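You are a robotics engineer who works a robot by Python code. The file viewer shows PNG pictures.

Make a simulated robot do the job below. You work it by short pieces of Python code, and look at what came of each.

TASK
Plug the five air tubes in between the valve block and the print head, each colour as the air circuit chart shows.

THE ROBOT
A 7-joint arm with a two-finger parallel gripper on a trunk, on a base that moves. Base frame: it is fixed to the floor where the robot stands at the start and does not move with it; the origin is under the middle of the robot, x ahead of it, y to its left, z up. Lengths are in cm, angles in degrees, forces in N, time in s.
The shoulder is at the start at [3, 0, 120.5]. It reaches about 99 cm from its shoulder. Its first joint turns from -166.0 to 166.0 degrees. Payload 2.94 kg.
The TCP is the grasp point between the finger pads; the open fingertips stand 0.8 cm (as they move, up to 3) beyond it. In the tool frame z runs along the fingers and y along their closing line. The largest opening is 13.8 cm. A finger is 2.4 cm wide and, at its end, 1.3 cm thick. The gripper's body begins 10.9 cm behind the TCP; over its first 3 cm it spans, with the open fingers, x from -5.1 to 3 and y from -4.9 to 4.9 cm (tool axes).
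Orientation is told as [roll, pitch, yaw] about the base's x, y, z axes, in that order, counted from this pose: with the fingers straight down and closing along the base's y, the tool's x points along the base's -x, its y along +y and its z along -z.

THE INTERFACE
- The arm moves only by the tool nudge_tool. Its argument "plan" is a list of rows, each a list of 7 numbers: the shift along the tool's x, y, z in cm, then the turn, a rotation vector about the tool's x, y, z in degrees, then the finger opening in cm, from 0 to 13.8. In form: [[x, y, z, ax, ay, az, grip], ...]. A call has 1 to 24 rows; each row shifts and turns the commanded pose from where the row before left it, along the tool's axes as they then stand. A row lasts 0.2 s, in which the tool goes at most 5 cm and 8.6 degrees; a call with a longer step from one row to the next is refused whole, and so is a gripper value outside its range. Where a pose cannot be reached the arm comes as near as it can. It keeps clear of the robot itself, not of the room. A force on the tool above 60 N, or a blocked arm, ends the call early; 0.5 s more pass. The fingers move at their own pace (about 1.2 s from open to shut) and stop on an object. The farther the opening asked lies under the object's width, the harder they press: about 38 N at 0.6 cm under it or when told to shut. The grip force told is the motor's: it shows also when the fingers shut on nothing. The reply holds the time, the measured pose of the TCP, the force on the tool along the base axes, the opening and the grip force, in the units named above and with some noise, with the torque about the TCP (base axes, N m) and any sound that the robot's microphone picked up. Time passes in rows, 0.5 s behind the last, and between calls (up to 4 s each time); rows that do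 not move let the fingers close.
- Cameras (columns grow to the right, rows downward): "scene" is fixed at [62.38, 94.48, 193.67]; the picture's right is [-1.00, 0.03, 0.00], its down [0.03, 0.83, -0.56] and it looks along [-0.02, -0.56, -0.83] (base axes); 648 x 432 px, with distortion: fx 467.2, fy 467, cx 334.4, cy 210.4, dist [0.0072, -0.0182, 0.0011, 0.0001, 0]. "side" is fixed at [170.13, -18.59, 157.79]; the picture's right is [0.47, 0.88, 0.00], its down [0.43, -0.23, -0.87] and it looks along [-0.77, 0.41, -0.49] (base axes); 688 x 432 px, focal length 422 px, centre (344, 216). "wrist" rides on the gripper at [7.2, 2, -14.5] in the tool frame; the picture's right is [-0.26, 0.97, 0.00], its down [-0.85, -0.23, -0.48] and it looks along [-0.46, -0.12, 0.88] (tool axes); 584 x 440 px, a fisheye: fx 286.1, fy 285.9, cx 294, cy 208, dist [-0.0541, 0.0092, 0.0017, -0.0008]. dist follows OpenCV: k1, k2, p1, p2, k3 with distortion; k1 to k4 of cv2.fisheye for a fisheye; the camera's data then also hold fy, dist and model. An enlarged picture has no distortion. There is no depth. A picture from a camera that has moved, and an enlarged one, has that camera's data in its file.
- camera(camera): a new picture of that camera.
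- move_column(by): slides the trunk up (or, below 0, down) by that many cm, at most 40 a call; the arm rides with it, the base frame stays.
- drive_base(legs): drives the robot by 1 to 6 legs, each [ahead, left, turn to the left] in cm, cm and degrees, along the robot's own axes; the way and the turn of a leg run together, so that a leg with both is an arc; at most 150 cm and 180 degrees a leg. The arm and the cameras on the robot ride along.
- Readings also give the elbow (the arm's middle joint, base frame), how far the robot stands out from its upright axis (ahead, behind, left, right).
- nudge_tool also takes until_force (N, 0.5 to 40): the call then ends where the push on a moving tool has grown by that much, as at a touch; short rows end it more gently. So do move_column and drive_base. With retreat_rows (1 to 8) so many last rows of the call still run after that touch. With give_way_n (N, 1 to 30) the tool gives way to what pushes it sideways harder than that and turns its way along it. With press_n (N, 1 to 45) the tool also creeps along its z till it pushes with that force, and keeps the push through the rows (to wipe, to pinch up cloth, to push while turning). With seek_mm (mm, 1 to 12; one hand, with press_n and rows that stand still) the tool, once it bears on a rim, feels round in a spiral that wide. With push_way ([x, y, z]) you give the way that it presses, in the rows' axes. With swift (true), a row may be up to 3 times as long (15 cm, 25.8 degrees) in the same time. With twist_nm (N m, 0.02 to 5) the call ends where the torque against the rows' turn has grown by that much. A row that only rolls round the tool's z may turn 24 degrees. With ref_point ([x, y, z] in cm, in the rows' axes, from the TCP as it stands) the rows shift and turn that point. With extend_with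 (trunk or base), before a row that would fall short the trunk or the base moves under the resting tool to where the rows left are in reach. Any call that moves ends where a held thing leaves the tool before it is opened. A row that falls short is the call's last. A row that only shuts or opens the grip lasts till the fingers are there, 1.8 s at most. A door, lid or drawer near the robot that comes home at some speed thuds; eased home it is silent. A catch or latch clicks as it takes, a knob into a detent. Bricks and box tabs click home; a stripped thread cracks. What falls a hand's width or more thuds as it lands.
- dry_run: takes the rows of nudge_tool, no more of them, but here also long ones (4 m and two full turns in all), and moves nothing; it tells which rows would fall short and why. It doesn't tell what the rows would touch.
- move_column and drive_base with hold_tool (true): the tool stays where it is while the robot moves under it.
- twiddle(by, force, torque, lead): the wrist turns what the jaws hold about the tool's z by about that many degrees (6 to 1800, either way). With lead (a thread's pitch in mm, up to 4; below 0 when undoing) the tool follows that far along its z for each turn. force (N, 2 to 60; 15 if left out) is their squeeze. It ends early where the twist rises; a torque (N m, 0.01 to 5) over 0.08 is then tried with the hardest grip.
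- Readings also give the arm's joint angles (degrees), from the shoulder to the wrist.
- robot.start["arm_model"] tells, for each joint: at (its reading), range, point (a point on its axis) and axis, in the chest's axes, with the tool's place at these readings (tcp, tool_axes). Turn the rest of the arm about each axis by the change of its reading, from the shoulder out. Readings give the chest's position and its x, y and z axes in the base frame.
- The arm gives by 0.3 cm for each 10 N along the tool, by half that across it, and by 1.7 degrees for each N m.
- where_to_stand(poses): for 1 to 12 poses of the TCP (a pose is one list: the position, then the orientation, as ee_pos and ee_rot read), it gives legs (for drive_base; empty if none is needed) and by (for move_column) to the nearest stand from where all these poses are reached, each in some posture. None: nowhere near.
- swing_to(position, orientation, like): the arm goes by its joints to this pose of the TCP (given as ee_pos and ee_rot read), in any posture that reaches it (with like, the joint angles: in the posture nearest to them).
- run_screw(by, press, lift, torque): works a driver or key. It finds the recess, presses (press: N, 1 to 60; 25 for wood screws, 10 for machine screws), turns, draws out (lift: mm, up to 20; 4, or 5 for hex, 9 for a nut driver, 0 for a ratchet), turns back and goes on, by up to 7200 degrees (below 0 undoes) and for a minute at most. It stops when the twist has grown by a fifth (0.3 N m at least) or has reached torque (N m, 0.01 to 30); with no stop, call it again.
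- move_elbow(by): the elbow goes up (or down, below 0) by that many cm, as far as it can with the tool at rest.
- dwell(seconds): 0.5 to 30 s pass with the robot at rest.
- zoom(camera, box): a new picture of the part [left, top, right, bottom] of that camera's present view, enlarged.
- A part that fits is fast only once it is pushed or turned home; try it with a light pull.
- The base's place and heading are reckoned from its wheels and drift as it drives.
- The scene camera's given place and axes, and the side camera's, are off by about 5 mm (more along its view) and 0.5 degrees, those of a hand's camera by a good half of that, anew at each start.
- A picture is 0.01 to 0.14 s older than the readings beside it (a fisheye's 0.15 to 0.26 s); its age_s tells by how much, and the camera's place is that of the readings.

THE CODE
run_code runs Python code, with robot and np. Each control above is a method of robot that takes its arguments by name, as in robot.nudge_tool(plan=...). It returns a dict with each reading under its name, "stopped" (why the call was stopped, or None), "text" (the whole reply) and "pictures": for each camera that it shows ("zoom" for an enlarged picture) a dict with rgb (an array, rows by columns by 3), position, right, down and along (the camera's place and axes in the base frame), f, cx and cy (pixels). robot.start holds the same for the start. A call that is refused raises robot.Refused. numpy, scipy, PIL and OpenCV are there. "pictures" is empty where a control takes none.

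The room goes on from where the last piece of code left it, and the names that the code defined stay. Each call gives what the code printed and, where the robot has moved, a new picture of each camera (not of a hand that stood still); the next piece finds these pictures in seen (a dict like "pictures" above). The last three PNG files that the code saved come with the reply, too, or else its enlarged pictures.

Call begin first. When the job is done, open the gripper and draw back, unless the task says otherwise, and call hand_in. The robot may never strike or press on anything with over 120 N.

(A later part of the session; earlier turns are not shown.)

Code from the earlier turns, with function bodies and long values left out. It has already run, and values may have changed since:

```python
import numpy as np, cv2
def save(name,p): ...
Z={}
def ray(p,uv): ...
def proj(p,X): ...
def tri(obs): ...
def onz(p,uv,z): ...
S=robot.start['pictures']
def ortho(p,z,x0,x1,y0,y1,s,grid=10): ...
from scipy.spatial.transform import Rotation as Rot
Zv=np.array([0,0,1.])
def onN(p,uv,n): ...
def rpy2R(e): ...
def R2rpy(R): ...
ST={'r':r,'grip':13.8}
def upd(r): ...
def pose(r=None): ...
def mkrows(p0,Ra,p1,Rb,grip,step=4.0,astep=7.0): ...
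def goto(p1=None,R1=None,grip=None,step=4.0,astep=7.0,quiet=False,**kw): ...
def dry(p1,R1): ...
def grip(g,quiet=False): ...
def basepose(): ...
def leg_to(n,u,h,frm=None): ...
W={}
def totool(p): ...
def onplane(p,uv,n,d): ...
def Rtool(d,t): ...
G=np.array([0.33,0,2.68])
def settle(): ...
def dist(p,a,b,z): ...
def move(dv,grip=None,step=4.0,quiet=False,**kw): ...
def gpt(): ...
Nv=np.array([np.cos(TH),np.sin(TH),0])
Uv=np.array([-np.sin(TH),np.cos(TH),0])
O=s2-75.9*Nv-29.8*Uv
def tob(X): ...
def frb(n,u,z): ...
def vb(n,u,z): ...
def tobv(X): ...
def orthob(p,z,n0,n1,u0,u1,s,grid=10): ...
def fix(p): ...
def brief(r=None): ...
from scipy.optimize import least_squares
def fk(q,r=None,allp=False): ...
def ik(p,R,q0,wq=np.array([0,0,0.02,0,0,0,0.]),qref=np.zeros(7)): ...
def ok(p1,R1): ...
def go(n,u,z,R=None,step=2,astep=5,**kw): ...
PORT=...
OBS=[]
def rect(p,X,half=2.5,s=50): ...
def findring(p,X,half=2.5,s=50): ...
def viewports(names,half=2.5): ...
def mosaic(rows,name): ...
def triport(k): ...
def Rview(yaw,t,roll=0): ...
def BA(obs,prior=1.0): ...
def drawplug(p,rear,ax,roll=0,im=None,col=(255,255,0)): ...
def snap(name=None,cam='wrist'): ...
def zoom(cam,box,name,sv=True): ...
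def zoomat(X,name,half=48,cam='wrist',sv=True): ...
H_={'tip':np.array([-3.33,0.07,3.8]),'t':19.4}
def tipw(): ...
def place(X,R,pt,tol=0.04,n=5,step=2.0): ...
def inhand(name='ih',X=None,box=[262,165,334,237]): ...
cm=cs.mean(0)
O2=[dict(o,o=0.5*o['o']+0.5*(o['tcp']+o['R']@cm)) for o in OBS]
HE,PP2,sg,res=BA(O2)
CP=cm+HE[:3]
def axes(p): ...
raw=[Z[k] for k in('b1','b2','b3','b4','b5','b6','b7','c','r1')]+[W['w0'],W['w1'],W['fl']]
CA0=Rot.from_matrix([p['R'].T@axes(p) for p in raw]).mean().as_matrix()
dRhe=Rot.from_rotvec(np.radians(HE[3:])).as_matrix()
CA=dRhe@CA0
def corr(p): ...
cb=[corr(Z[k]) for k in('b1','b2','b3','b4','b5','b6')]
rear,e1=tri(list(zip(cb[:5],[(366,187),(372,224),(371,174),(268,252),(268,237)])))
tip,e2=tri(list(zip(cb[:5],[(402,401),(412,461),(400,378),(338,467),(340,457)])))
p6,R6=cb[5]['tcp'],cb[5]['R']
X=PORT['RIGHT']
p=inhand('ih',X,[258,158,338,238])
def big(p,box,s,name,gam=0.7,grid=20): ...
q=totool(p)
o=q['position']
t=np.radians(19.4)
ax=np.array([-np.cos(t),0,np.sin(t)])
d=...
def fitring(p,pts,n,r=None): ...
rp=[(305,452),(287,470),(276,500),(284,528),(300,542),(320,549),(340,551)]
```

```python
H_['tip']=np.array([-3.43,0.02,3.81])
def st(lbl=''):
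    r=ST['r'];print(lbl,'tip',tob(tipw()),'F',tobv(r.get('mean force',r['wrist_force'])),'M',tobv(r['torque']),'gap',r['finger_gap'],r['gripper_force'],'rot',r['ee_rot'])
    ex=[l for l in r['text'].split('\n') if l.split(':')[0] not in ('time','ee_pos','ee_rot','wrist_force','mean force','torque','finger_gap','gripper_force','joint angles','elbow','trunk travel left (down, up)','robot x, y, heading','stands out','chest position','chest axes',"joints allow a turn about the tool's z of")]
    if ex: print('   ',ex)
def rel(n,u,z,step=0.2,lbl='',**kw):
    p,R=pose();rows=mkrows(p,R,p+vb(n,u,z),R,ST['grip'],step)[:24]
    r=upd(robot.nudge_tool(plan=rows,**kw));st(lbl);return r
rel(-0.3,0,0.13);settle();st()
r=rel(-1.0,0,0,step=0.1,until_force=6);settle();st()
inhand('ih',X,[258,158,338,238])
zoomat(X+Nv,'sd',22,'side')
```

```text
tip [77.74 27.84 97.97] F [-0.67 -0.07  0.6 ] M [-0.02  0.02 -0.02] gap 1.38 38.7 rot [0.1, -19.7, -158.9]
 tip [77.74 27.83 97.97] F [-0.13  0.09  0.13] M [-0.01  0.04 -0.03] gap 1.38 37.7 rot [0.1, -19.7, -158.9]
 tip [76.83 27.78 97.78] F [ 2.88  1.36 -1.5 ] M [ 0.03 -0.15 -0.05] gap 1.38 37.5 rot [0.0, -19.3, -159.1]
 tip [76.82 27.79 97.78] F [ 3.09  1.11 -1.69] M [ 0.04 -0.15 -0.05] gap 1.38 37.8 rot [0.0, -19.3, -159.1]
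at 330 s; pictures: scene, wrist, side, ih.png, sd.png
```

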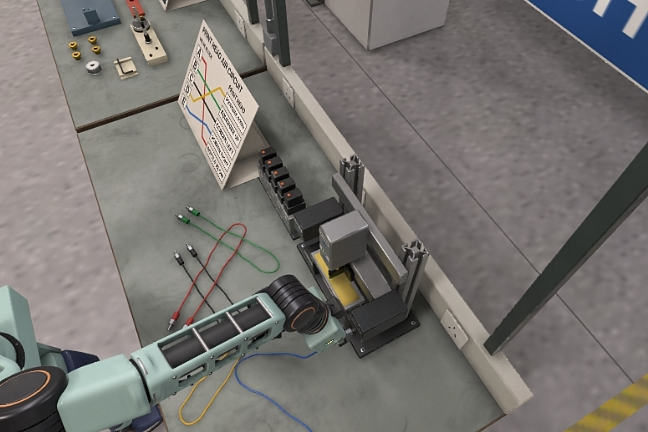

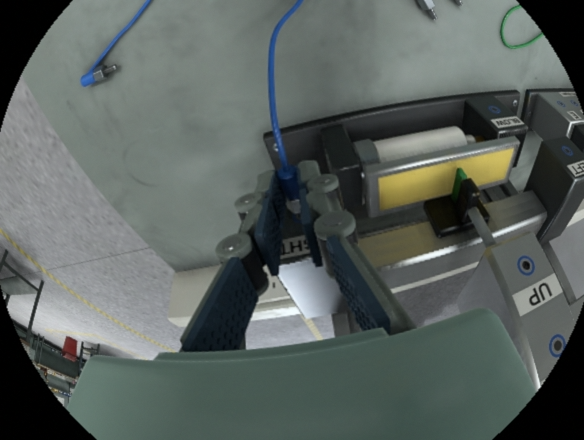

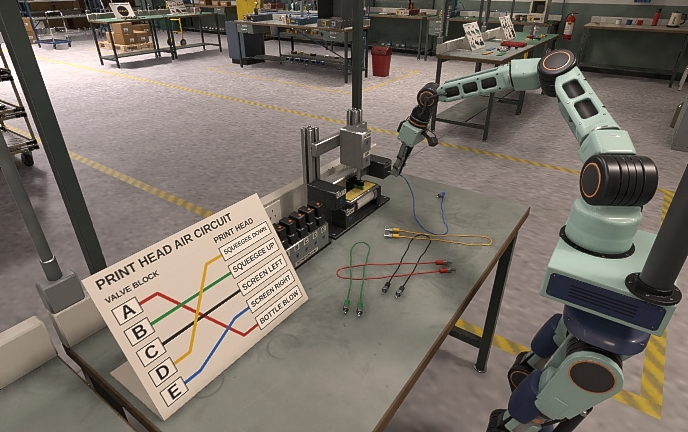

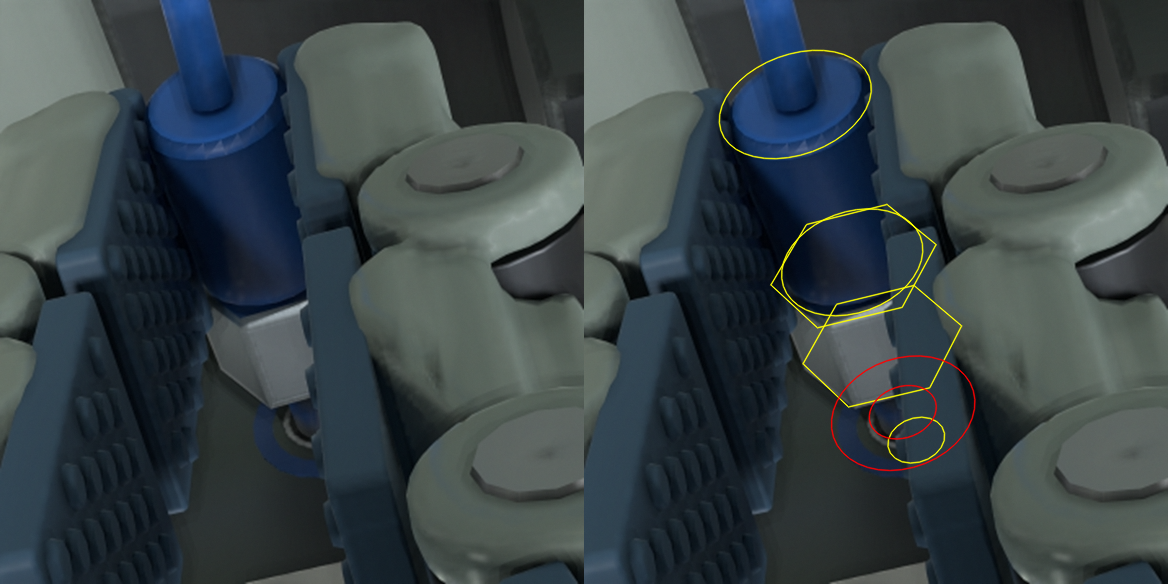

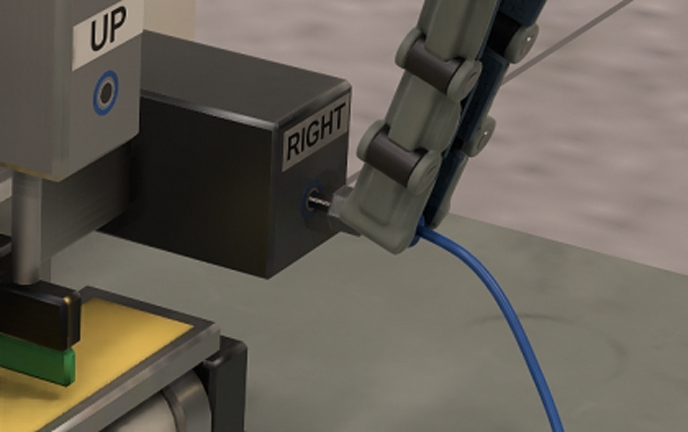

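```python
for i in range(4):
    F=tobv(ST['r'].get('mean force',ST['r']['wrist_force']))
    r=rel(-0.35,0.02*F[1],0.02*F[2],step=0.1,until_force=14);settle();st()
    if r['stopped'] or tobv(ST['r']['mean force'])[0]>16: break
inhand('ih',X,[258,158,338,238])
zoomat(X+Nv,'sd',22,'side')
```

```text
tip [76.58 27.83 97.73] F [ 3.22 -0.27  0.1 ] M [-0.   -0.06 -0.05] gap 1.38 38.1 rot [0.0, -19.4, -159.1]
 tip [76.57 27.83 97.72] F [ 2.63  0.8  -0.78] M [ 0.01 -0.09 -0.03] gap 1.38 38.1 rot [0.1, -19.4, -159.1]
 tip [76.38 27.87 97.85] F [ 6.18  0.21 -0.8 ] M [-0.   -0.22 -0.03] gap 1.38 38.2 rot [0.1, -19.0, -159.0]
 tip [76.38 27.87 97.85] F [ 6.47  0.28 -1.38] M [ 0.   -0.22 -0.02] gap 1.38 37.8 rot [0.1, -19.0, -159.0]
 tip [76.21 27.82 97.8 ] F [12.71 -0.36  1.6 ] M [ 0.01 -0.28 -0.02] gap 1.38 37.5 rot [0.1, -18.9, -158.9]
 tip [76.21 27.83 97.8 ] F [11.79  0.01  0.61] M [ 0.02 -0.31  0.03] gap 1.38 37.4 rot [0.1, -18.9, -159.0]
 tip [75.86 27.89 97.89] F [9.33 0.61 0.9 ] M [-0.01 -0.25 -0.02] gap 1.38 38.0 rot [0.0, -19.0, -159.0]
    ['heard: snap']
 tip [75.87 27.89 97.89] F [8.81 0.63 0.25] M [ 0.   -0.25 -0.04] gap 1.38 37.9 rot [0.0, -19.0, -159.0]
at 336 s; pictures: scene, wrist, side, ih.png, sd.png
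```

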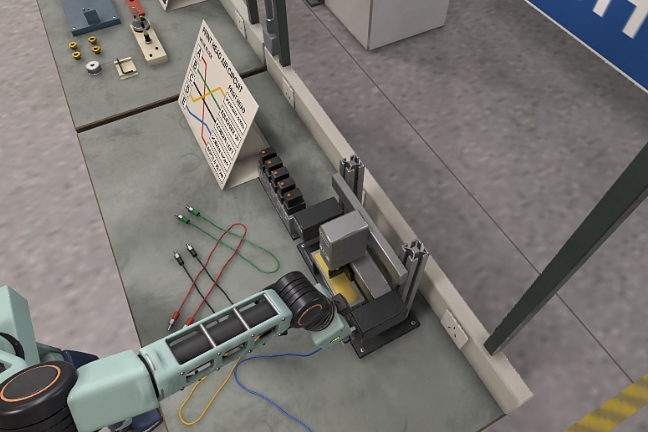

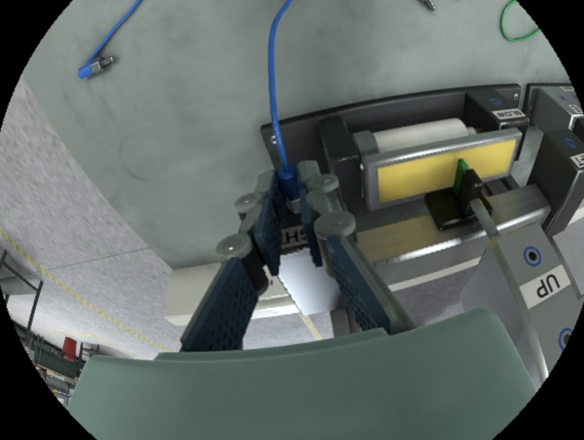

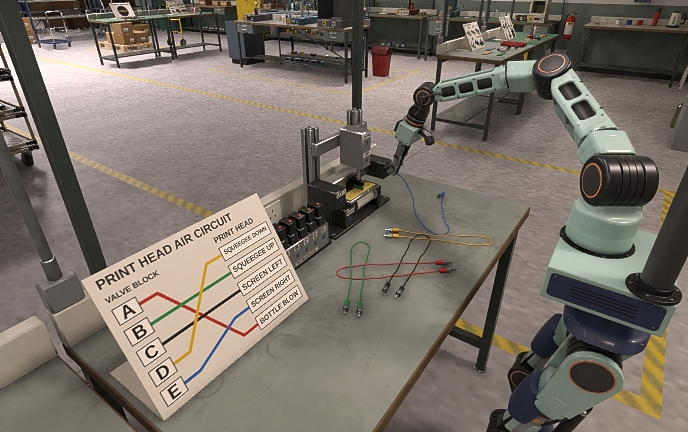

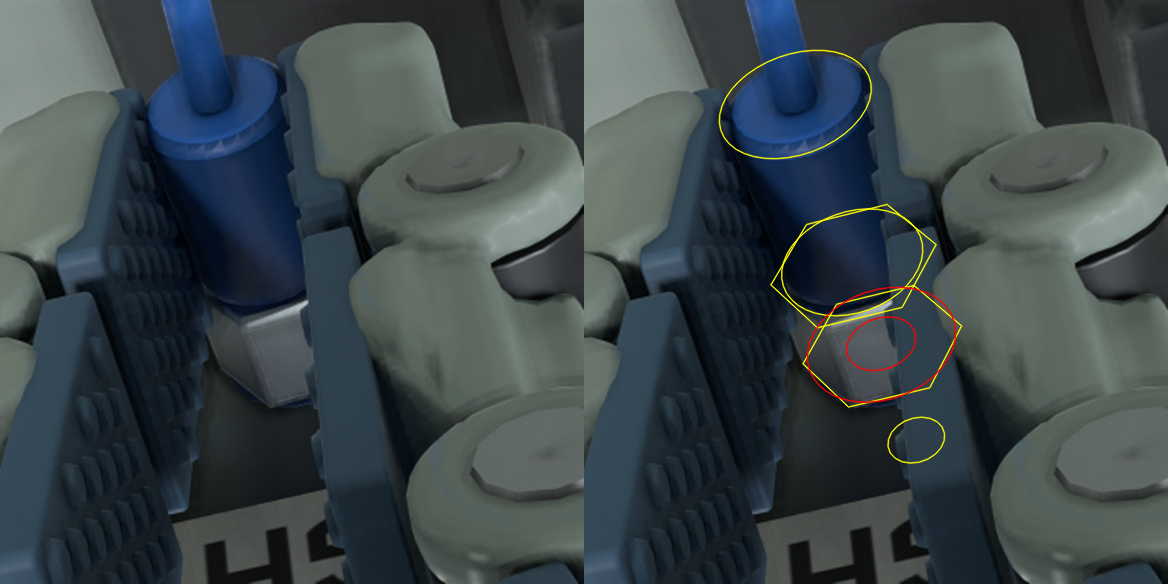

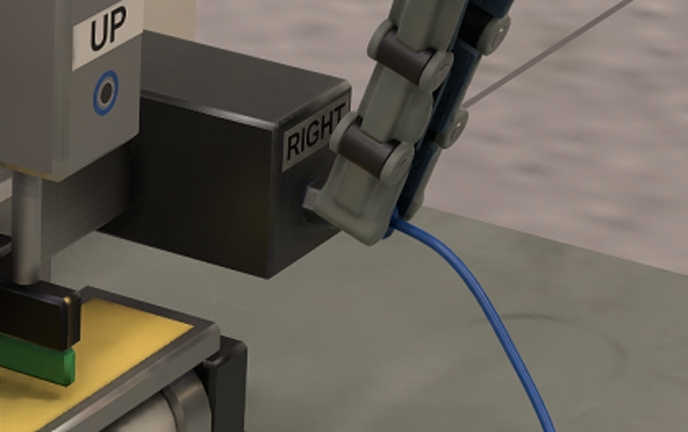

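```python
rel(-0.2,0,0,step=0.05,until_force=10);settle();st('push')
def FN(): return tobv(ST['r']['mean force'])[0]
for i in range(8):
    rel(0.15 if FN()>3 else 0.1,0,0,step=0.1,until_force=8,lbl='  ');settle();st('pull')
    if FN()<-4: break
```

```text
tip [75.85 27.89 97.9 ] F [13.3   0.92  2.  ] M [-0.02 -0.29 -0.04] gap 1.38 38.3 rot [0.0, -18.9, -159.0]
push tip [75.85 27.9  97.88] F [13.99  0.4   1.96] M [-0.   -0.32 -0.02] gap 1.38 38.0 rot [0.0, -18.6, -159.1]
   tip [75.85 27.89 97.89] F [11.02  0.82  1.2 ] M [ 0.04 -0.31 -0.07] gap 1.38 37.5 rot [0.1, -18.8, -159.1]
pull tip [75.85 27.89 97.88] F [11.84  0.76  1.59] M [ 0.02 -0.32 -0.09] gap 1.38 38.2 rot [0.1, -18.8, -159.1]
   tip [75.85 27.88 97.89] F [8.94 0.44 1.7 ] M [ 0.03 -0.26 -0.07] gap 1.38 37.1 rot [0.0, -19.0, -159.0]
pull tip [75.85 27.88 97.88] F [9.01 0.54 1.74] M [ 0.06 -0.27 -0.08] gap 1.38 37.4 rot [0.0, -19.0, -159.0]
   tip [75.85 27.88 97.9 ] F [6.3 0.8 1. ] M [ 0.05 -0.18 -0.06] gap 1.38 37.4 rot [0.0, -19.2, -159.0]
pull tip [75.86 27.89 97.9 ] F [6.52 0.12 1.19] M [ 0.02 -0.19  0.  ] gap 1.38 37.7 rot [0.0, -19.2, -159.0]
   tip [75.85 27.89 97.91] F [3.77 1.45 0.7 ] M [ 0.01 -0.23 -0.04] gap 1.38 38.2 rot [0.0, -19.4, -159.1]
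pull tip [75.85 27.89 97.91] F [4.28 0.69 0.74] M [-0.01 -0.2  -0.07] gap 1.38 37.8 rot [0.0, -19.4, -159.1]
   tip [75.86 27.88 97.9 ] F [ 0.91 -0.13  1.7 ] M [ 0.05 -0.07 -0.05] gap 1.38 37.7 rot [0.0, -19.5, -159.0]
pull tip [75.86 27.88 97.91] F [-0.43  0.74  1.27] M [ 0.04  0.07 -0.06] gap 1.38 37.7 rot [0.0, -19.8, -159.0]
   tip [75.87 27.88 97.91] F [-2.74  0.94  1.7 ] M [ 0.08  0.1  -0.07] gap 1.38 37.9 rot [0.0, -19.8, -159.0]
pull tip [75.87 27.88 97.91] F [-2.31  1.34  2.2 ] M [ 0.05  0.05 -0.04] gap 1.38 38.4 rot [0.0, -19.8, -159.0]
   tip [75.79 27.96 97.87] F [-4.65  1.56  2.5 ] M [-0.    0.18 -0.06] gap 1.38 38.3 rot [-0.1, -20.0, -159.0]
pull tip [75.79 27.95 97.87] F [-5.06  0.91  1.94] M [ 0.03  0.15 -0.07] gap 1.38 37.5 rot [0.0, -20.1, -158.9]
at 345 s; pictures: scene, wrist, side
```

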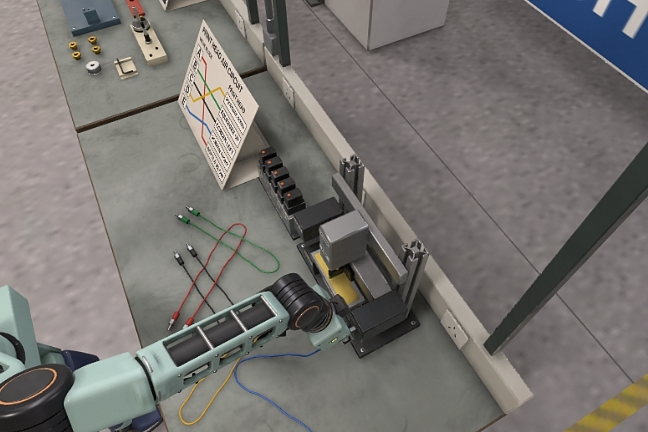

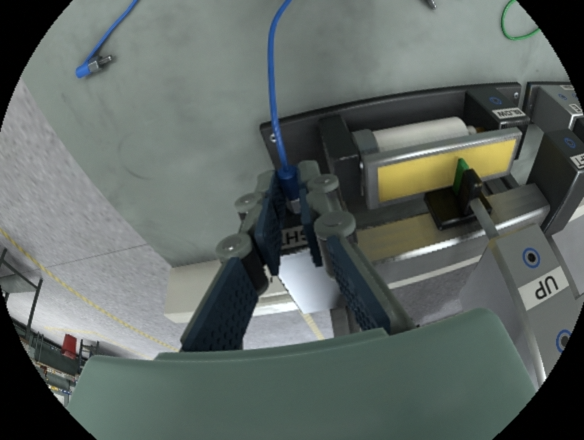

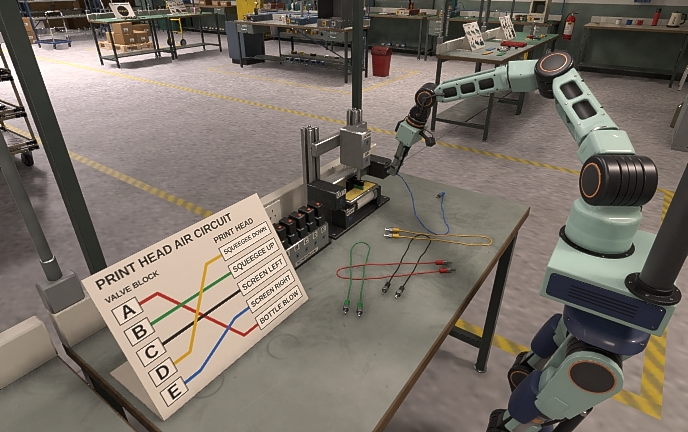

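```python
rel(-0.25,0,0.05);settle();st()
grip(2.8,quiet=True);settle();st()
rel(1.2,0,3.5,step=0.7)
go(98,22,122,step=3)
def neutral(P1,R1,q0=[10,20,0,90,0,50,0]):
    q,e=ik(P1,R1,q0);print('target',q,round(e,3))
    try:
        upd(robot.swing_to(position=list(map(float,P1)),orientation=list(map(float,R2rpy(R1))),like=list(map(float,q))));brief();return True
    except robot.Refused as ex: print(ex);return False
go(103,15,130,step=3)
neutral(frb(102,12,130),Rtool(-Nv,20))
zoomat(PORT['RIGHT']+2*Nv,'sd',22,'side')
```

```text
tip [75.79 27.95 97.87] F [-0.58  0.44  0.8 ] M [ 0.03  0.03 -0.02] gap 1.38 38.3 rot [0.0, -19.8, -158.9]
 tip [75.79 27.96 97.87] F [-0.6   0.74  1.03] M [0.   0.04 0.03] gap 1.38 38.1 rot [0.1, -19.7, -159.0]
 tip [75.79 27.96 97.87] F [ 0.43 -0.09  0.24] M [-0.02 -0.   -0.02] gap 2.79 0.0 rot [0.1, -19.7, -159.0]
 tip [ 77.11  27.93 101.49] F [-0.24 -0.34  0.3 ] M [-0.03 -0.01 -0.01] gap 2.79 0.3 rot [0.0, -19.7, -158.9]
t 351.8 | TCP [ 97.87  21.94 121.91] G [ 97.27  21.94 119.28] rot [0.0, -19.8, -159.0] F [-0.21  0.29 -0.1 ] gap 2.79 0.0 j [92.7, 45.0, 101.6, 104.6, 130.1, -68.7, -162.1]
t 353.0 | TCP [102.91  14.95 129.94] G [102.31  14.95 127.31] rot [-0.1, -19.8, -159.0] F [ 0.84 -0.32 -0.7 ] gap 2.79 0.1 j [98.1, 42.6, 120.2, 105.3, 135.3, -79.9, -154.2]
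target [ 13.54  -7.93   0.   105.27   4.81  63.19 -14.07] 0.0
it found no way there; nothing moved
at 353 s; pictures: scene, wrist, side, sd.png
```

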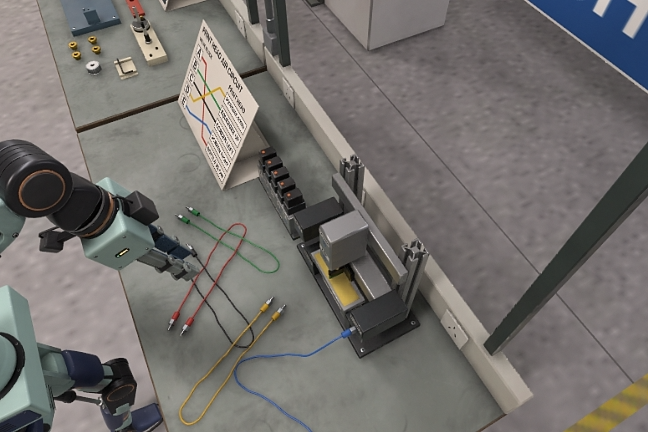

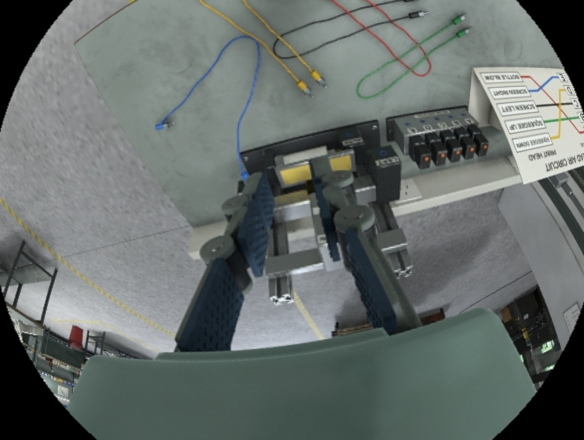

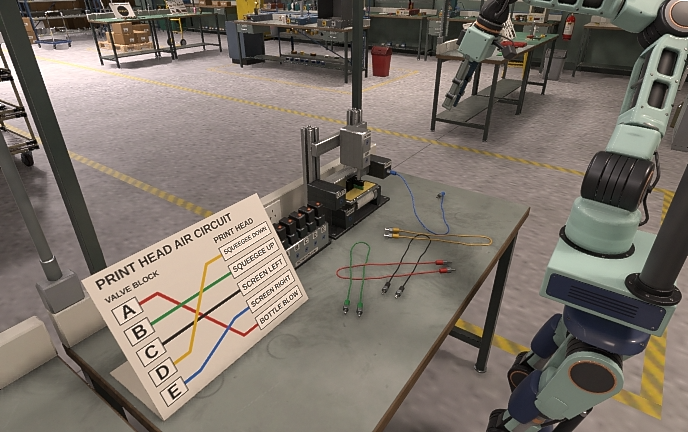

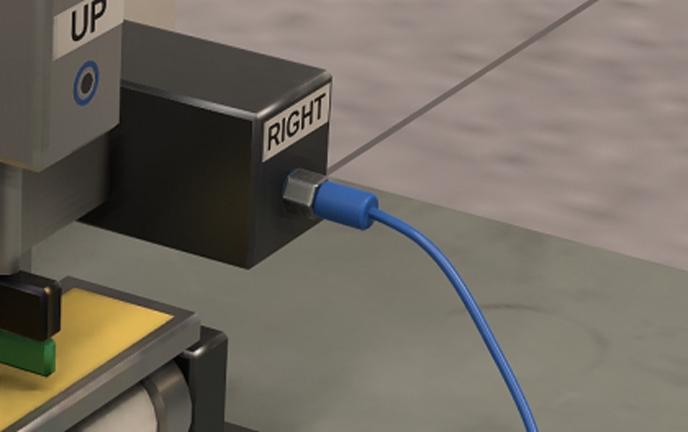

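```python
go(96,8,141,step=3)
if not neutral(frb(94,6,141),Rtool(-Nv,20)):
    neutral(frb(92,6,142),Rtool(-Nv,35))
```

```text
t 354.5 | TCP [ 96.08   8.02 140.98] G [ 95.5    8.01 138.34] rot [0.0, -19.5, -158.9] F [0.45 0.04 0.  ] gap 2.79 0.1 j [69.0, 33.0, 106.4, 75.0, 137.0, -94.0, -154.6]
target [ 2.8   6.19  0.   71.79  0.65 82.03 -1.88] 0.0
it found no way there; nothing moved
target [ 3.02 -1.96  0.   84.93  1.38 62.06 -2.38] 0.0
t 362.2 | TCP [ 91.98   6.   141.97] G [ 90.72   6.   139.58] rot [-0.1, -34.9, -158.9] F [-0.32  0.55 -1.2 ] gap 2.79 0.0 j [19.8, -2.1, 16.1, 85.2, 2.3, 61.9, -3.1]
at 362 s; pictures: scene, wrist, side
```

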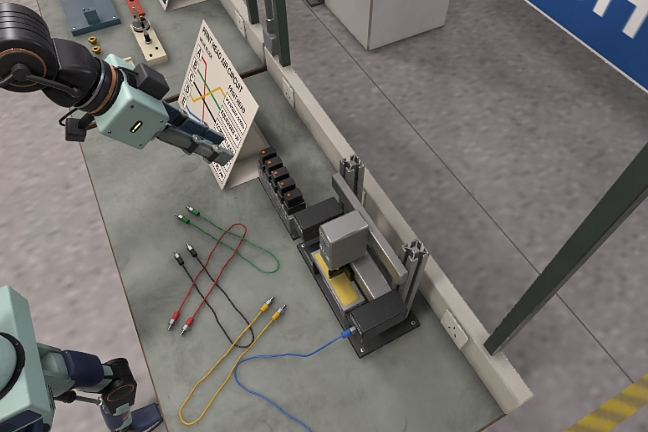

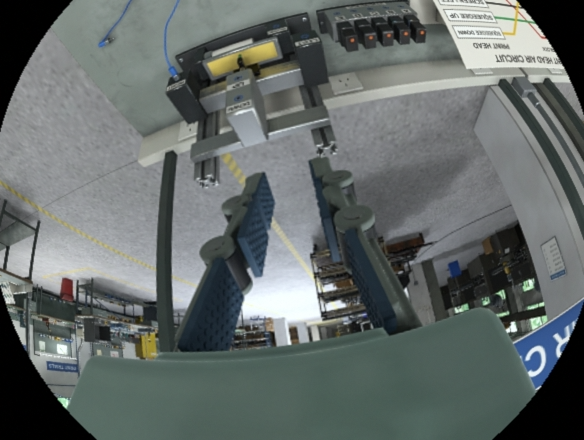

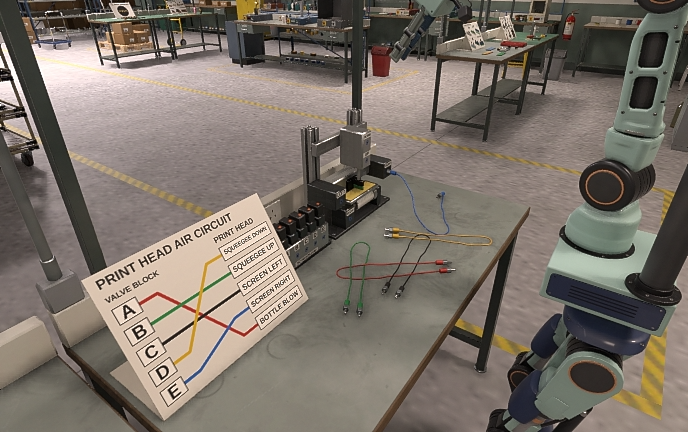

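```python
for k,u in zip('ABCDE',(-25.3,-21.3,-17.3,-13.3,-9.3)): PORT[k]=frb(77.3,u,90.4)
Ri=Rtool(-Nv,20)
for k in PORT: print(k,*ik(PORT[k]-1.5*Nv-Ri@H_['tip'],Ri,[0,40,0,80,0,40,0]))
ST['grip']=6
go(96,-5,115,Rtool(-Nv,0),step=3);settle()
w=snap('ov');save('o1.png',orthob(w,85.6,70,122,-40,56,11,10))
vn=list('ABCDE')
rows=[viewports(vn,2)];mosaic(rows,'m.png')
```

```text
RIGHT [ 24.02  46.48  -0.    78.12  12.72  37.59 -32.  ] 5.614838079789254e-12
UP [ 10.5   33.99  -0.    84.93   4.94  41.44 -12.74] 3.427225679166768e-12
DOWN [ 10.5   30.69  -0.    80.06   4.29  49.59 -11.82] 4.849062849322978e-13
LEFT [-4.11 40.13  0.   90.16 -3.44 29.83  7.7 ] 6.947547194677184e-14
BLOW [ 1.13 48.58 -0.   91.15  0.23 20.28 -0.43] 9.891508685845299e-11
A [-27.9   57.62   0.    69.79 -16.27  36.01  40.6 ] 5.442709047885251e-13
B [-24.56  54.87   0.    75.51 -15.91  32.44  37.63] 3.1776219163715613e-11
C [-21.04  52.63   0.    80.2  -15.1   29.37  33.95] 4.746759670423358e-11
D [-17.32  50.82   0.    83.99 -13.73  26.78  29.49] 7.676764612603251e-14
E [-13.45  49.41  -0.    86.97 -11.72  24.65  24.19] 8.178325647071315e-14
t 364.7 | TCP [ 96.08  -5.03 115.09] G [ 96.41  -5.03 112.41] rot [0.0, 0.1, -159.2] F [-0.42  0.59 -1.3 ] gap 6.0 0.0 j [6.1, 21.3, 21.2, 93.4, -8.2, 66.9, 18.3]
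at 365 s; pictures: scene, wrist, side, o1.png, m.png
```

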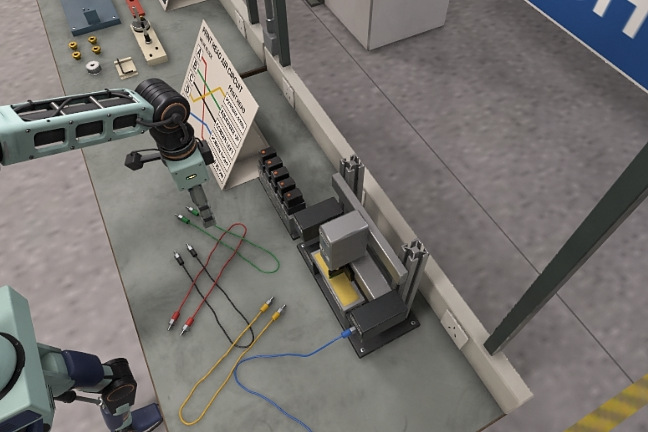

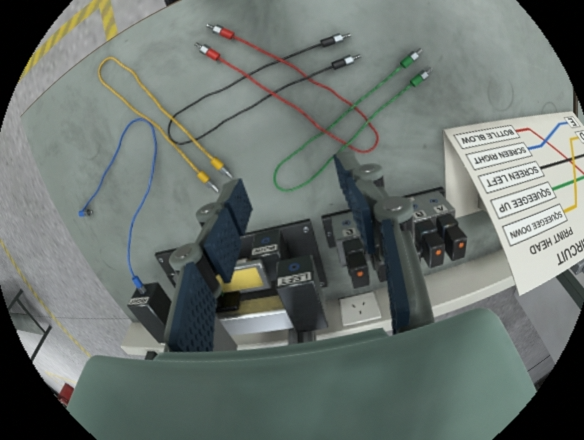

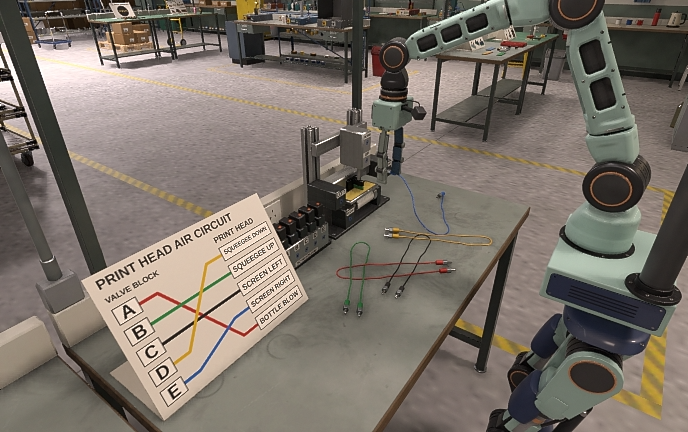

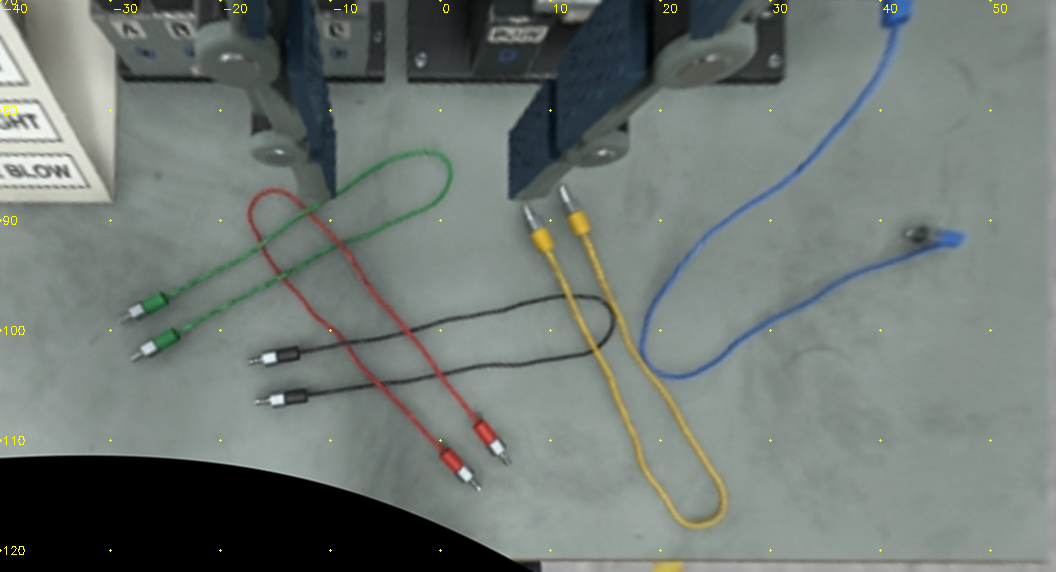

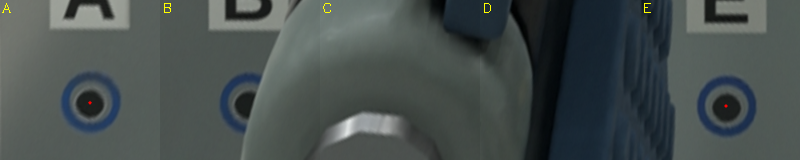

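```python
OBS0=list(OBS[:54]);
rows=[];VW=[]
for (n,u,z,yaw,t) in [(90,-17,108,0,10),(88,-12,110,20,20),(89,-19,103,-20,25),(86,-12,104,0,0),(87,-20,106,0,20)]:
    R1=Rview(yaw,t)
    go(n,u,z,R1,step=3,quiet=True);settle();rows.append(viewports(vn+['BLOW','LEFT'],2));VW.append(snap())
mosaic(rows,'m.png')
for k in vn:
    X,e=triport(k);print(k,tob(X),e)
def triport2(k,L):
    A=np.zeros((3,3));b=np.zeros(3);L=[o for o in L if o['k']==k]
    for o in L: M=np.eye(3)-np.outer(o['d'],o['d']);A+=M;b+=M@o['o']
    return np.linalg.solve(A,b)
for k in ('BLOW','LEFT'): print(k,tob(triport2(k,OBS[54:])),tob(PORT[k]))
save('o1.png',np.hstack([VW[0]['rgb'],VW[2]['rgb']]))
```

```text
A [ 77.03 -25.12  89.55] [0.09, 0.05, 0.04, 0.09, 0.05]
B [ 77.03 -21.04  89.49] [0.03, 0.03]
C [ 76.97 -17.1   89.47] [0.14, 0.08, 0.02, 0.08]
D [ 76.99 -13.08  89.5 ] [0.13, 0.1, 0.02, 0.07, 0.1]
E [77.12 -9.08 89.61] [0.1, 0.1, 0.02, 0.12, 0.07]
BLOW [77.07  5.05 89.3 ] [77.24  4.84 89.31]
LEFT [77.14  0.03 97.94] [77.22 -0.16 97.84]
at 376 s; pictures: scene, wrist, side, m.png, o1.png
```

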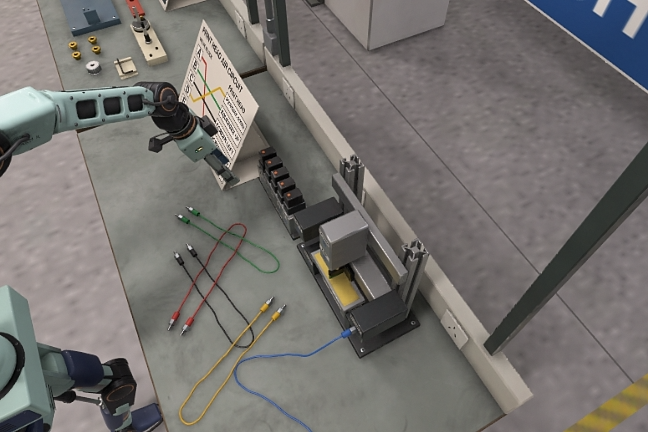

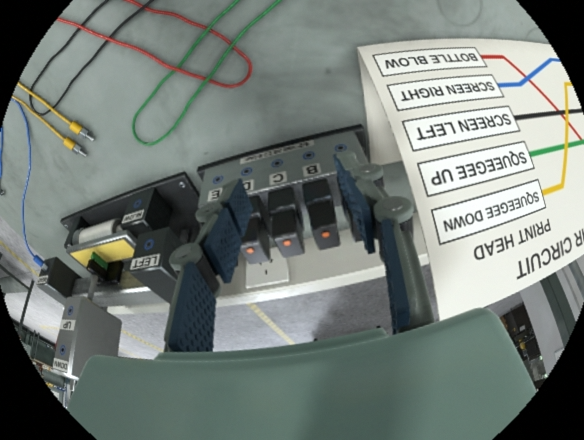

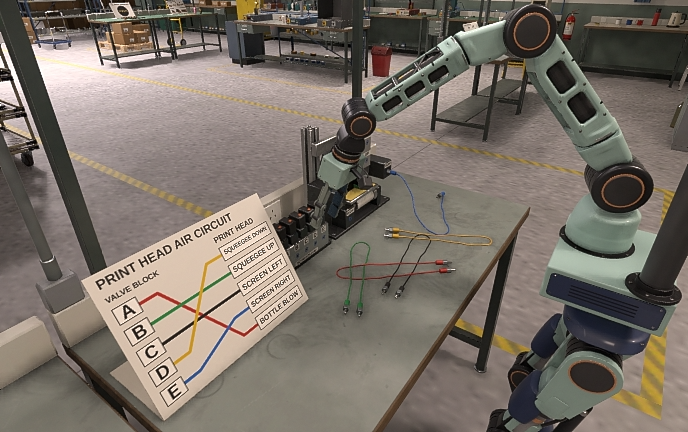

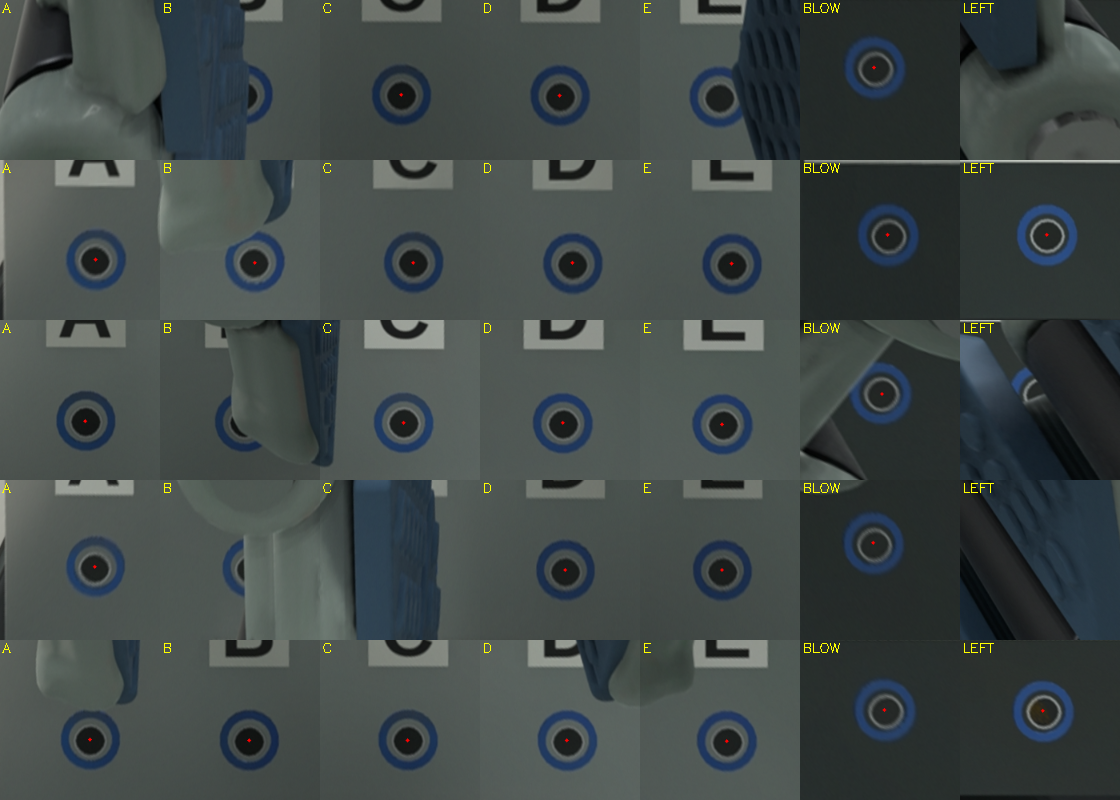

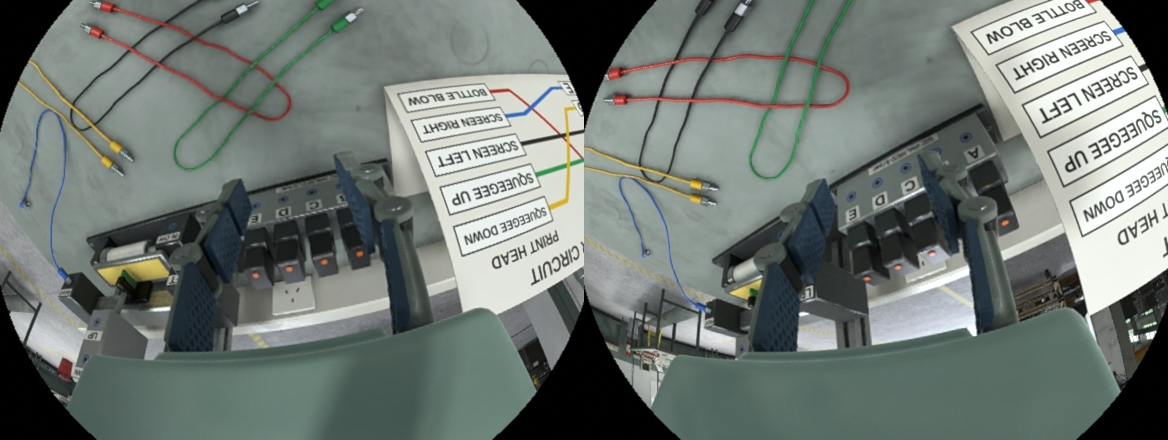

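```python
for k,u in zip('ABCDE',(-25.1,-21.1,-17.1,-13.1,-9.1)): PORT[k]=frb(77.15,u,89.6)
ZA=85.82
def dirv(a):  # azimuth of the tip: 0 = toward machine (-N), +90 = toward -U (robot's left)
    a=np.radians(a);return -Nv*np.cos(a)-Uv*np.sin(a)
def azim(d): return np.degrees(np.arctan2(-d@Uv,-d@Nv))
def orthoplug(p,c,half=4.5,s=80,z=None):
    z=z or ZA
    a=(np.arange(int(2*half*s))+0.5)/s-half;U,N=np.meshgrid(c[1]+a,c[0]+a)
    P=O+N.reshape(-1,1)*Nv+U.reshape(-1,1)*Uv+z*Zv
    uv=(proj(p,P)-0.5).astype(np.float32)
    im=cv2.remap(p['rgb'],uv[:,0].reshape(U.shape),uv[:,1].reshape(U.shape),cv2.INTER_CUBIC).copy()
    for u in range(int(np.ceil(c[1]-half)),int(np.floor(c[1]+half))+1):
        x=int((u-c[1]+half)*s);cv2.putText(im,str(u),(x+2,12),0,0.4,(255,255,0),1)
        for n in range(int(np.ceil(c[0]-half)),int(np.floor(c[0]+half))+1): cv2.circle(im,(x,int((n-c[0]+half)*s)),1,(255,255,0),-1)
    for n in range(int(np.ceil(c[0]-half)),int(np.floor(c[0]+half))+1): cv2.putText(im,str(n),(2,int((n-c[0]+half)*s)+4),0,0.4,(255,255,0),1)
    return im
def hover(n,u,a,h=9,fwd=4,g=4.0):
    R1=Rtool(dirv(a),20);P1=frb(n,u,ZA+h)+fwd*dirv(a)-R1@G
    assert ok(P1,R1);goto(P1,R1,grip=g,step=3,astep=7);settle()
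    return lookplug(n,u)
def lookplug(n,u,name='hv'):
    p=zoomat(frb(n,u,ZA),name,56,sv=True);return p
go(94,-19,108,step=3,quiet=True)
hv=hover(100.9,-25.3,116)
```

```text
t 380.9 | TCP [102.44 -28.27  97.61] G [102.7  -28.82  94.98] rot [0.0, -20.1, -43.4] F [ 0.08  0.5  -0.2 ] gap 3.99 0.0 j [11.4, 55.5, 57.3, 97.5, -33.3, 47.6, -62.0]
at 381 s; pictures: scene, wrist, side, hv.png
```

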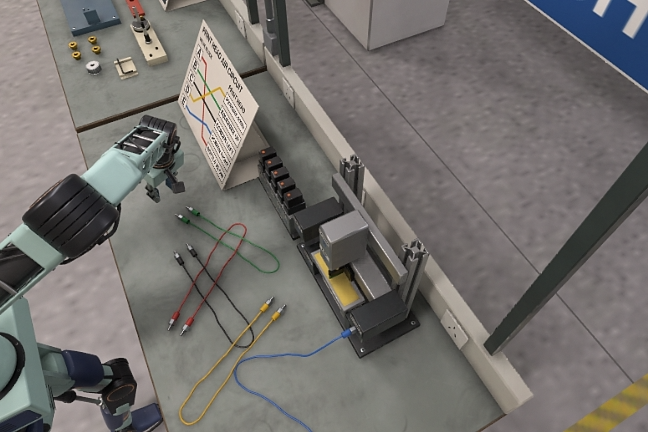

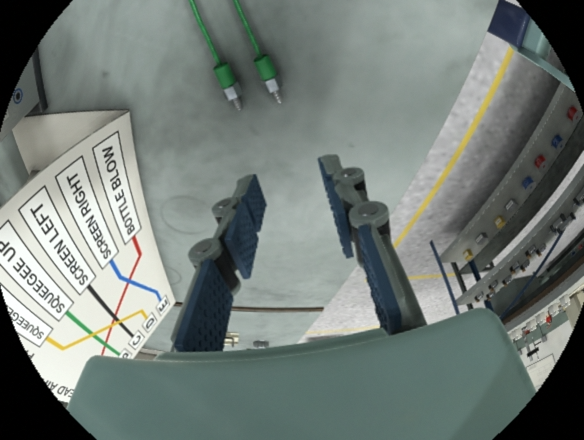

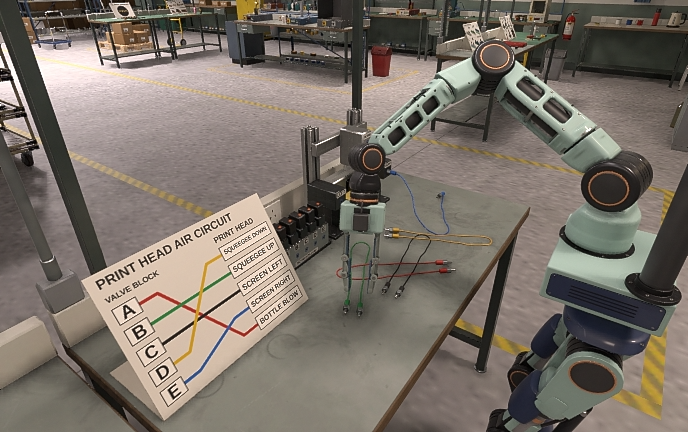

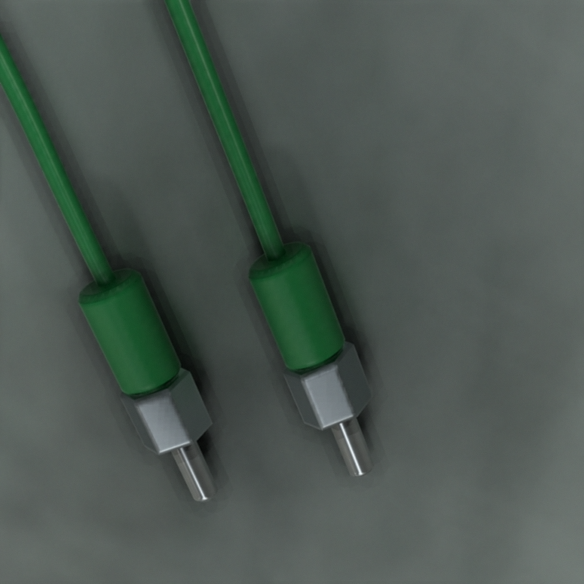

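```python
def shiftcheck(cam,box):
    x0,y0,x1,y1=box
    a=cv2.cvtColor(S[cam]['rgb'],cv2.COLOR_RGB2GRAY)[y0:y1,x0:x1].astype(np.float32);b=cv2.cvtColor(robot.camera(camera=cam)['pictures'][cam]['rgb'],cv2.COLOR_RGB2GRAY)[y0:y1,x0:x1].astype(np.float32)
    return np.round(cv2.phaseCorrelate(a,b,cv2.createHanningWindow((x1-x0,y1-y0),cv2.CV_32F))[0],2)
print('chart',shiftcheck('side',(110,250,280,390)),shiftcheck('scene',(185,40,250,170)))
PL={}
def setplug(p,rear,tip,name='o1.png',z=None):
    z=z or ZA
    a=onz(p,rear,z);b=onz(p,tip,z);d=(b-a)/np.linalg.norm(b-a)
    mid=(a+b)/2;PL['rear']=mid-2.335*d;PL['d']=d
    print('rear',tob(PL['rear']),'az',azim(d),'len',np.linalg.norm(b-a))
    if name: save(name,drawplug(p,PL['rear'],d))
setplug(hv,(277,255),(361,471))
```

```text
chart [0.08 0.01] [-0.06  0.54]
rear [100.09 -23.81  85.82] az 119.76143156857637 len 4.716830728205309
at 381 s; pictures: o1.png
```

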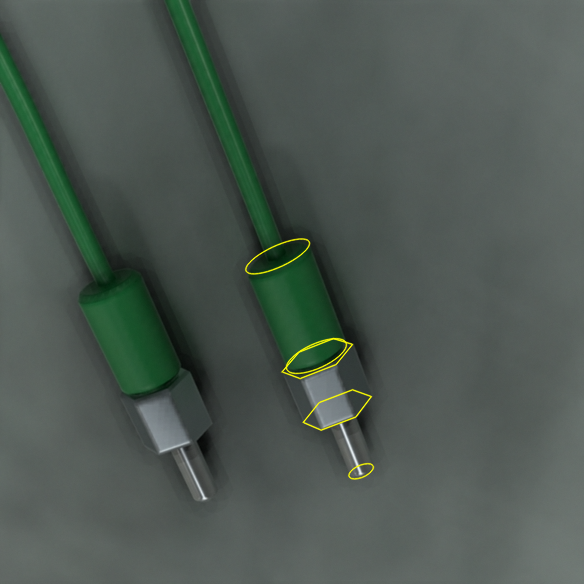

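```python
REAR_T=np.array([1.0,0.03,2.26])
def down(g=2.3,h=1.6):
    R1=Rtool(PL['d'],20)
    P1=PL['rear']+[0,0,h]-R1@REAR_T
    assert ok(P1-[0,0,h],R1)
    goto(P1+[0,0,3],R1,grip=g,step=2.5,quiet=True)
    place(PL['rear']+[0,0,h],R1,REAR_T,tol=0.12,n=3,step=1.5)
def touch():
    r=rel(0,0,-2.4,step=0.15,until_force=2.5,lbl='touch');settle()
    p,R=pose();print('rear pt at',tob(p+R@REAR_T),'plug',tob(PL['rear']))
    p=zoom('wrist',[248,148,348,248],'td',False);q=totool(p);q['up']=np.array([0,0,-1.])
    dt=p['R'].T@PL['d'];rt=p['R'].T@(PL['rear']-p['tcp']);print('in tool',rt,dt)
    save('td.png',drawplug(q,rt,dt));return p
down();td=touch()
a=Z['z5'];b=robot.zoom(camera='scene',box=[240,100,340,220])['pictures']['zoom']
save('o1.png',np.hstack([a['rgb'][:400,:330],b['rgb'][:400,:330]]))
```

```text
placed [100.04 -23.77  87.47] err [-0.05  0.03  0.05] ang [ 0.05 -0.08  0.07] F [-0.19 -0.17  0.09] j [13.9, 64.7, 53.4, 94.9, -39.2, 45.8, -70.1]
touch tip [102.46 -27.91  85.76] F [-0.56  0.21  1.1 ] M [-0.04  0.04  0.02] gap 2.32 0.1 rot [0.1, -20.0, -39.3]
    ["stopped in row 15: the force on the tool changed by as much as was asked; the commanded pose now lies on the row's line, as far along as the tool got"]
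rear pt at [100.13 -23.83  85.71] plug [100.09 -23.81  85.82]
in tool [0.91 0.12 2.19] [-0.94 -0.    0.34]
at 388 s; pictures: scene, wrist, side, td.png, o1.png
```

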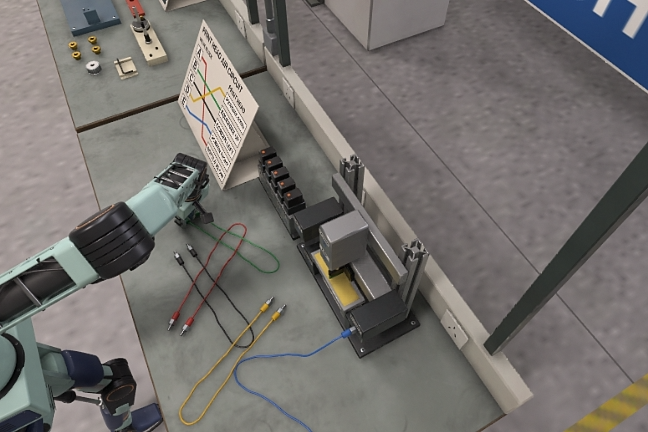

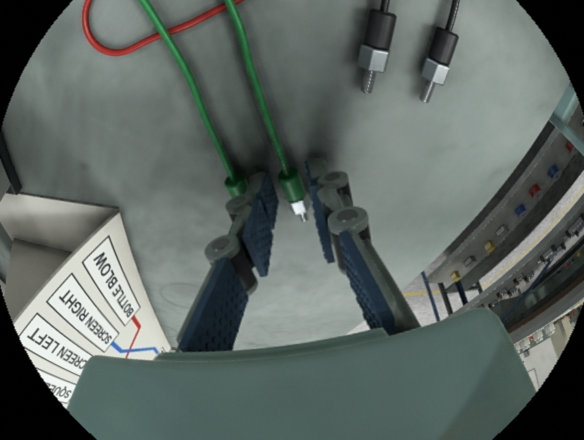

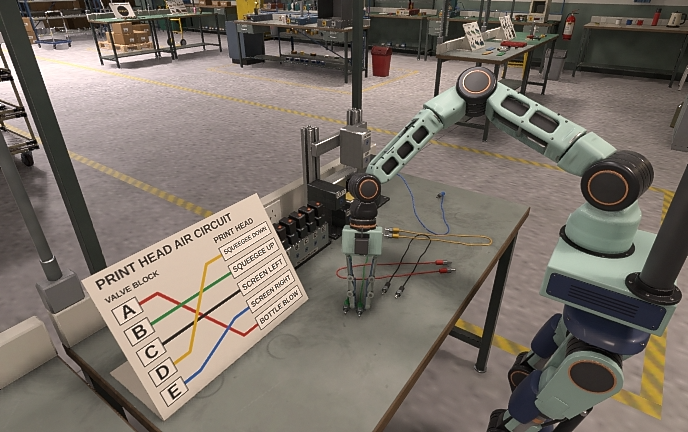

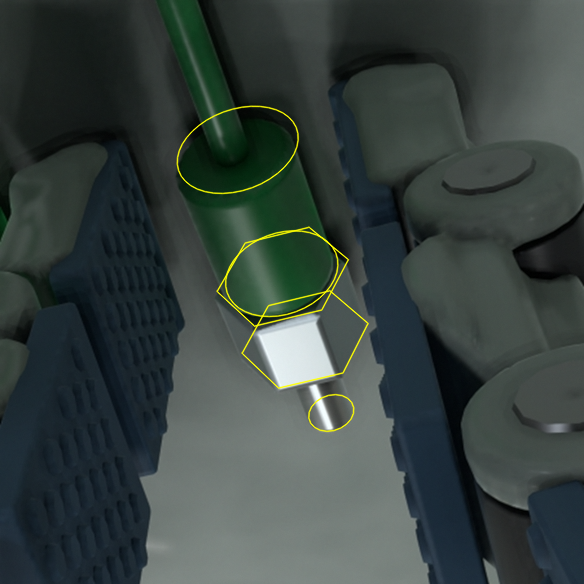

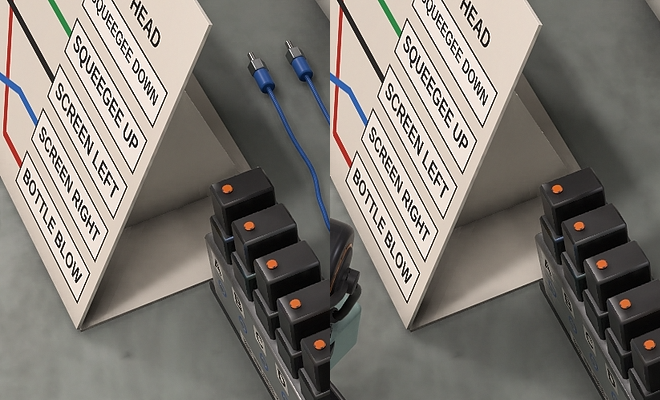

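```python
BOX=[258,158,338,238]
def close(dn=0,du=0,up=0.12,lift=5):
    rel(dn,du,up,lbl='rise');grip(0,quiet=True);settle();st('closed')
    H_['R']=pose()[1]
    rel(0,0,lift,step=0.8,lbl='lifted');settle()
    H_['tip']=np.array([-3.43,0.02,3.81]);H_['t']=19.4
    return inhand('ih',None,BOX)
ih=close()
```

```text
rise tip [102.44 -28.    85.83] F [-0.91  0.99  0.  ] M [ 0.01 -0.01  0.  ] gap 2.32 0.1 rot [0.1, -20.0, -39.3]
closed tip [102.44 -27.99  85.83] F [-0.1   0.39 -0.18] M [-0.01 -0.02 -0.01] gap 1.37 37.6 rot [0.3, -19.9, -39.3]
lifted tip [102.45 -27.82  90.65] F [-0.04 -0.95  0.3 ] M [-0.02  0.03  0.  ] gap 0.0 28.7 rot [0.2, -20.1, -39.2]
    ['stopped in row 7: the held thing left the tool; the commanded pose is now the measured one']
at 392 s; pictures: scene, wrist, side, ih.png
```

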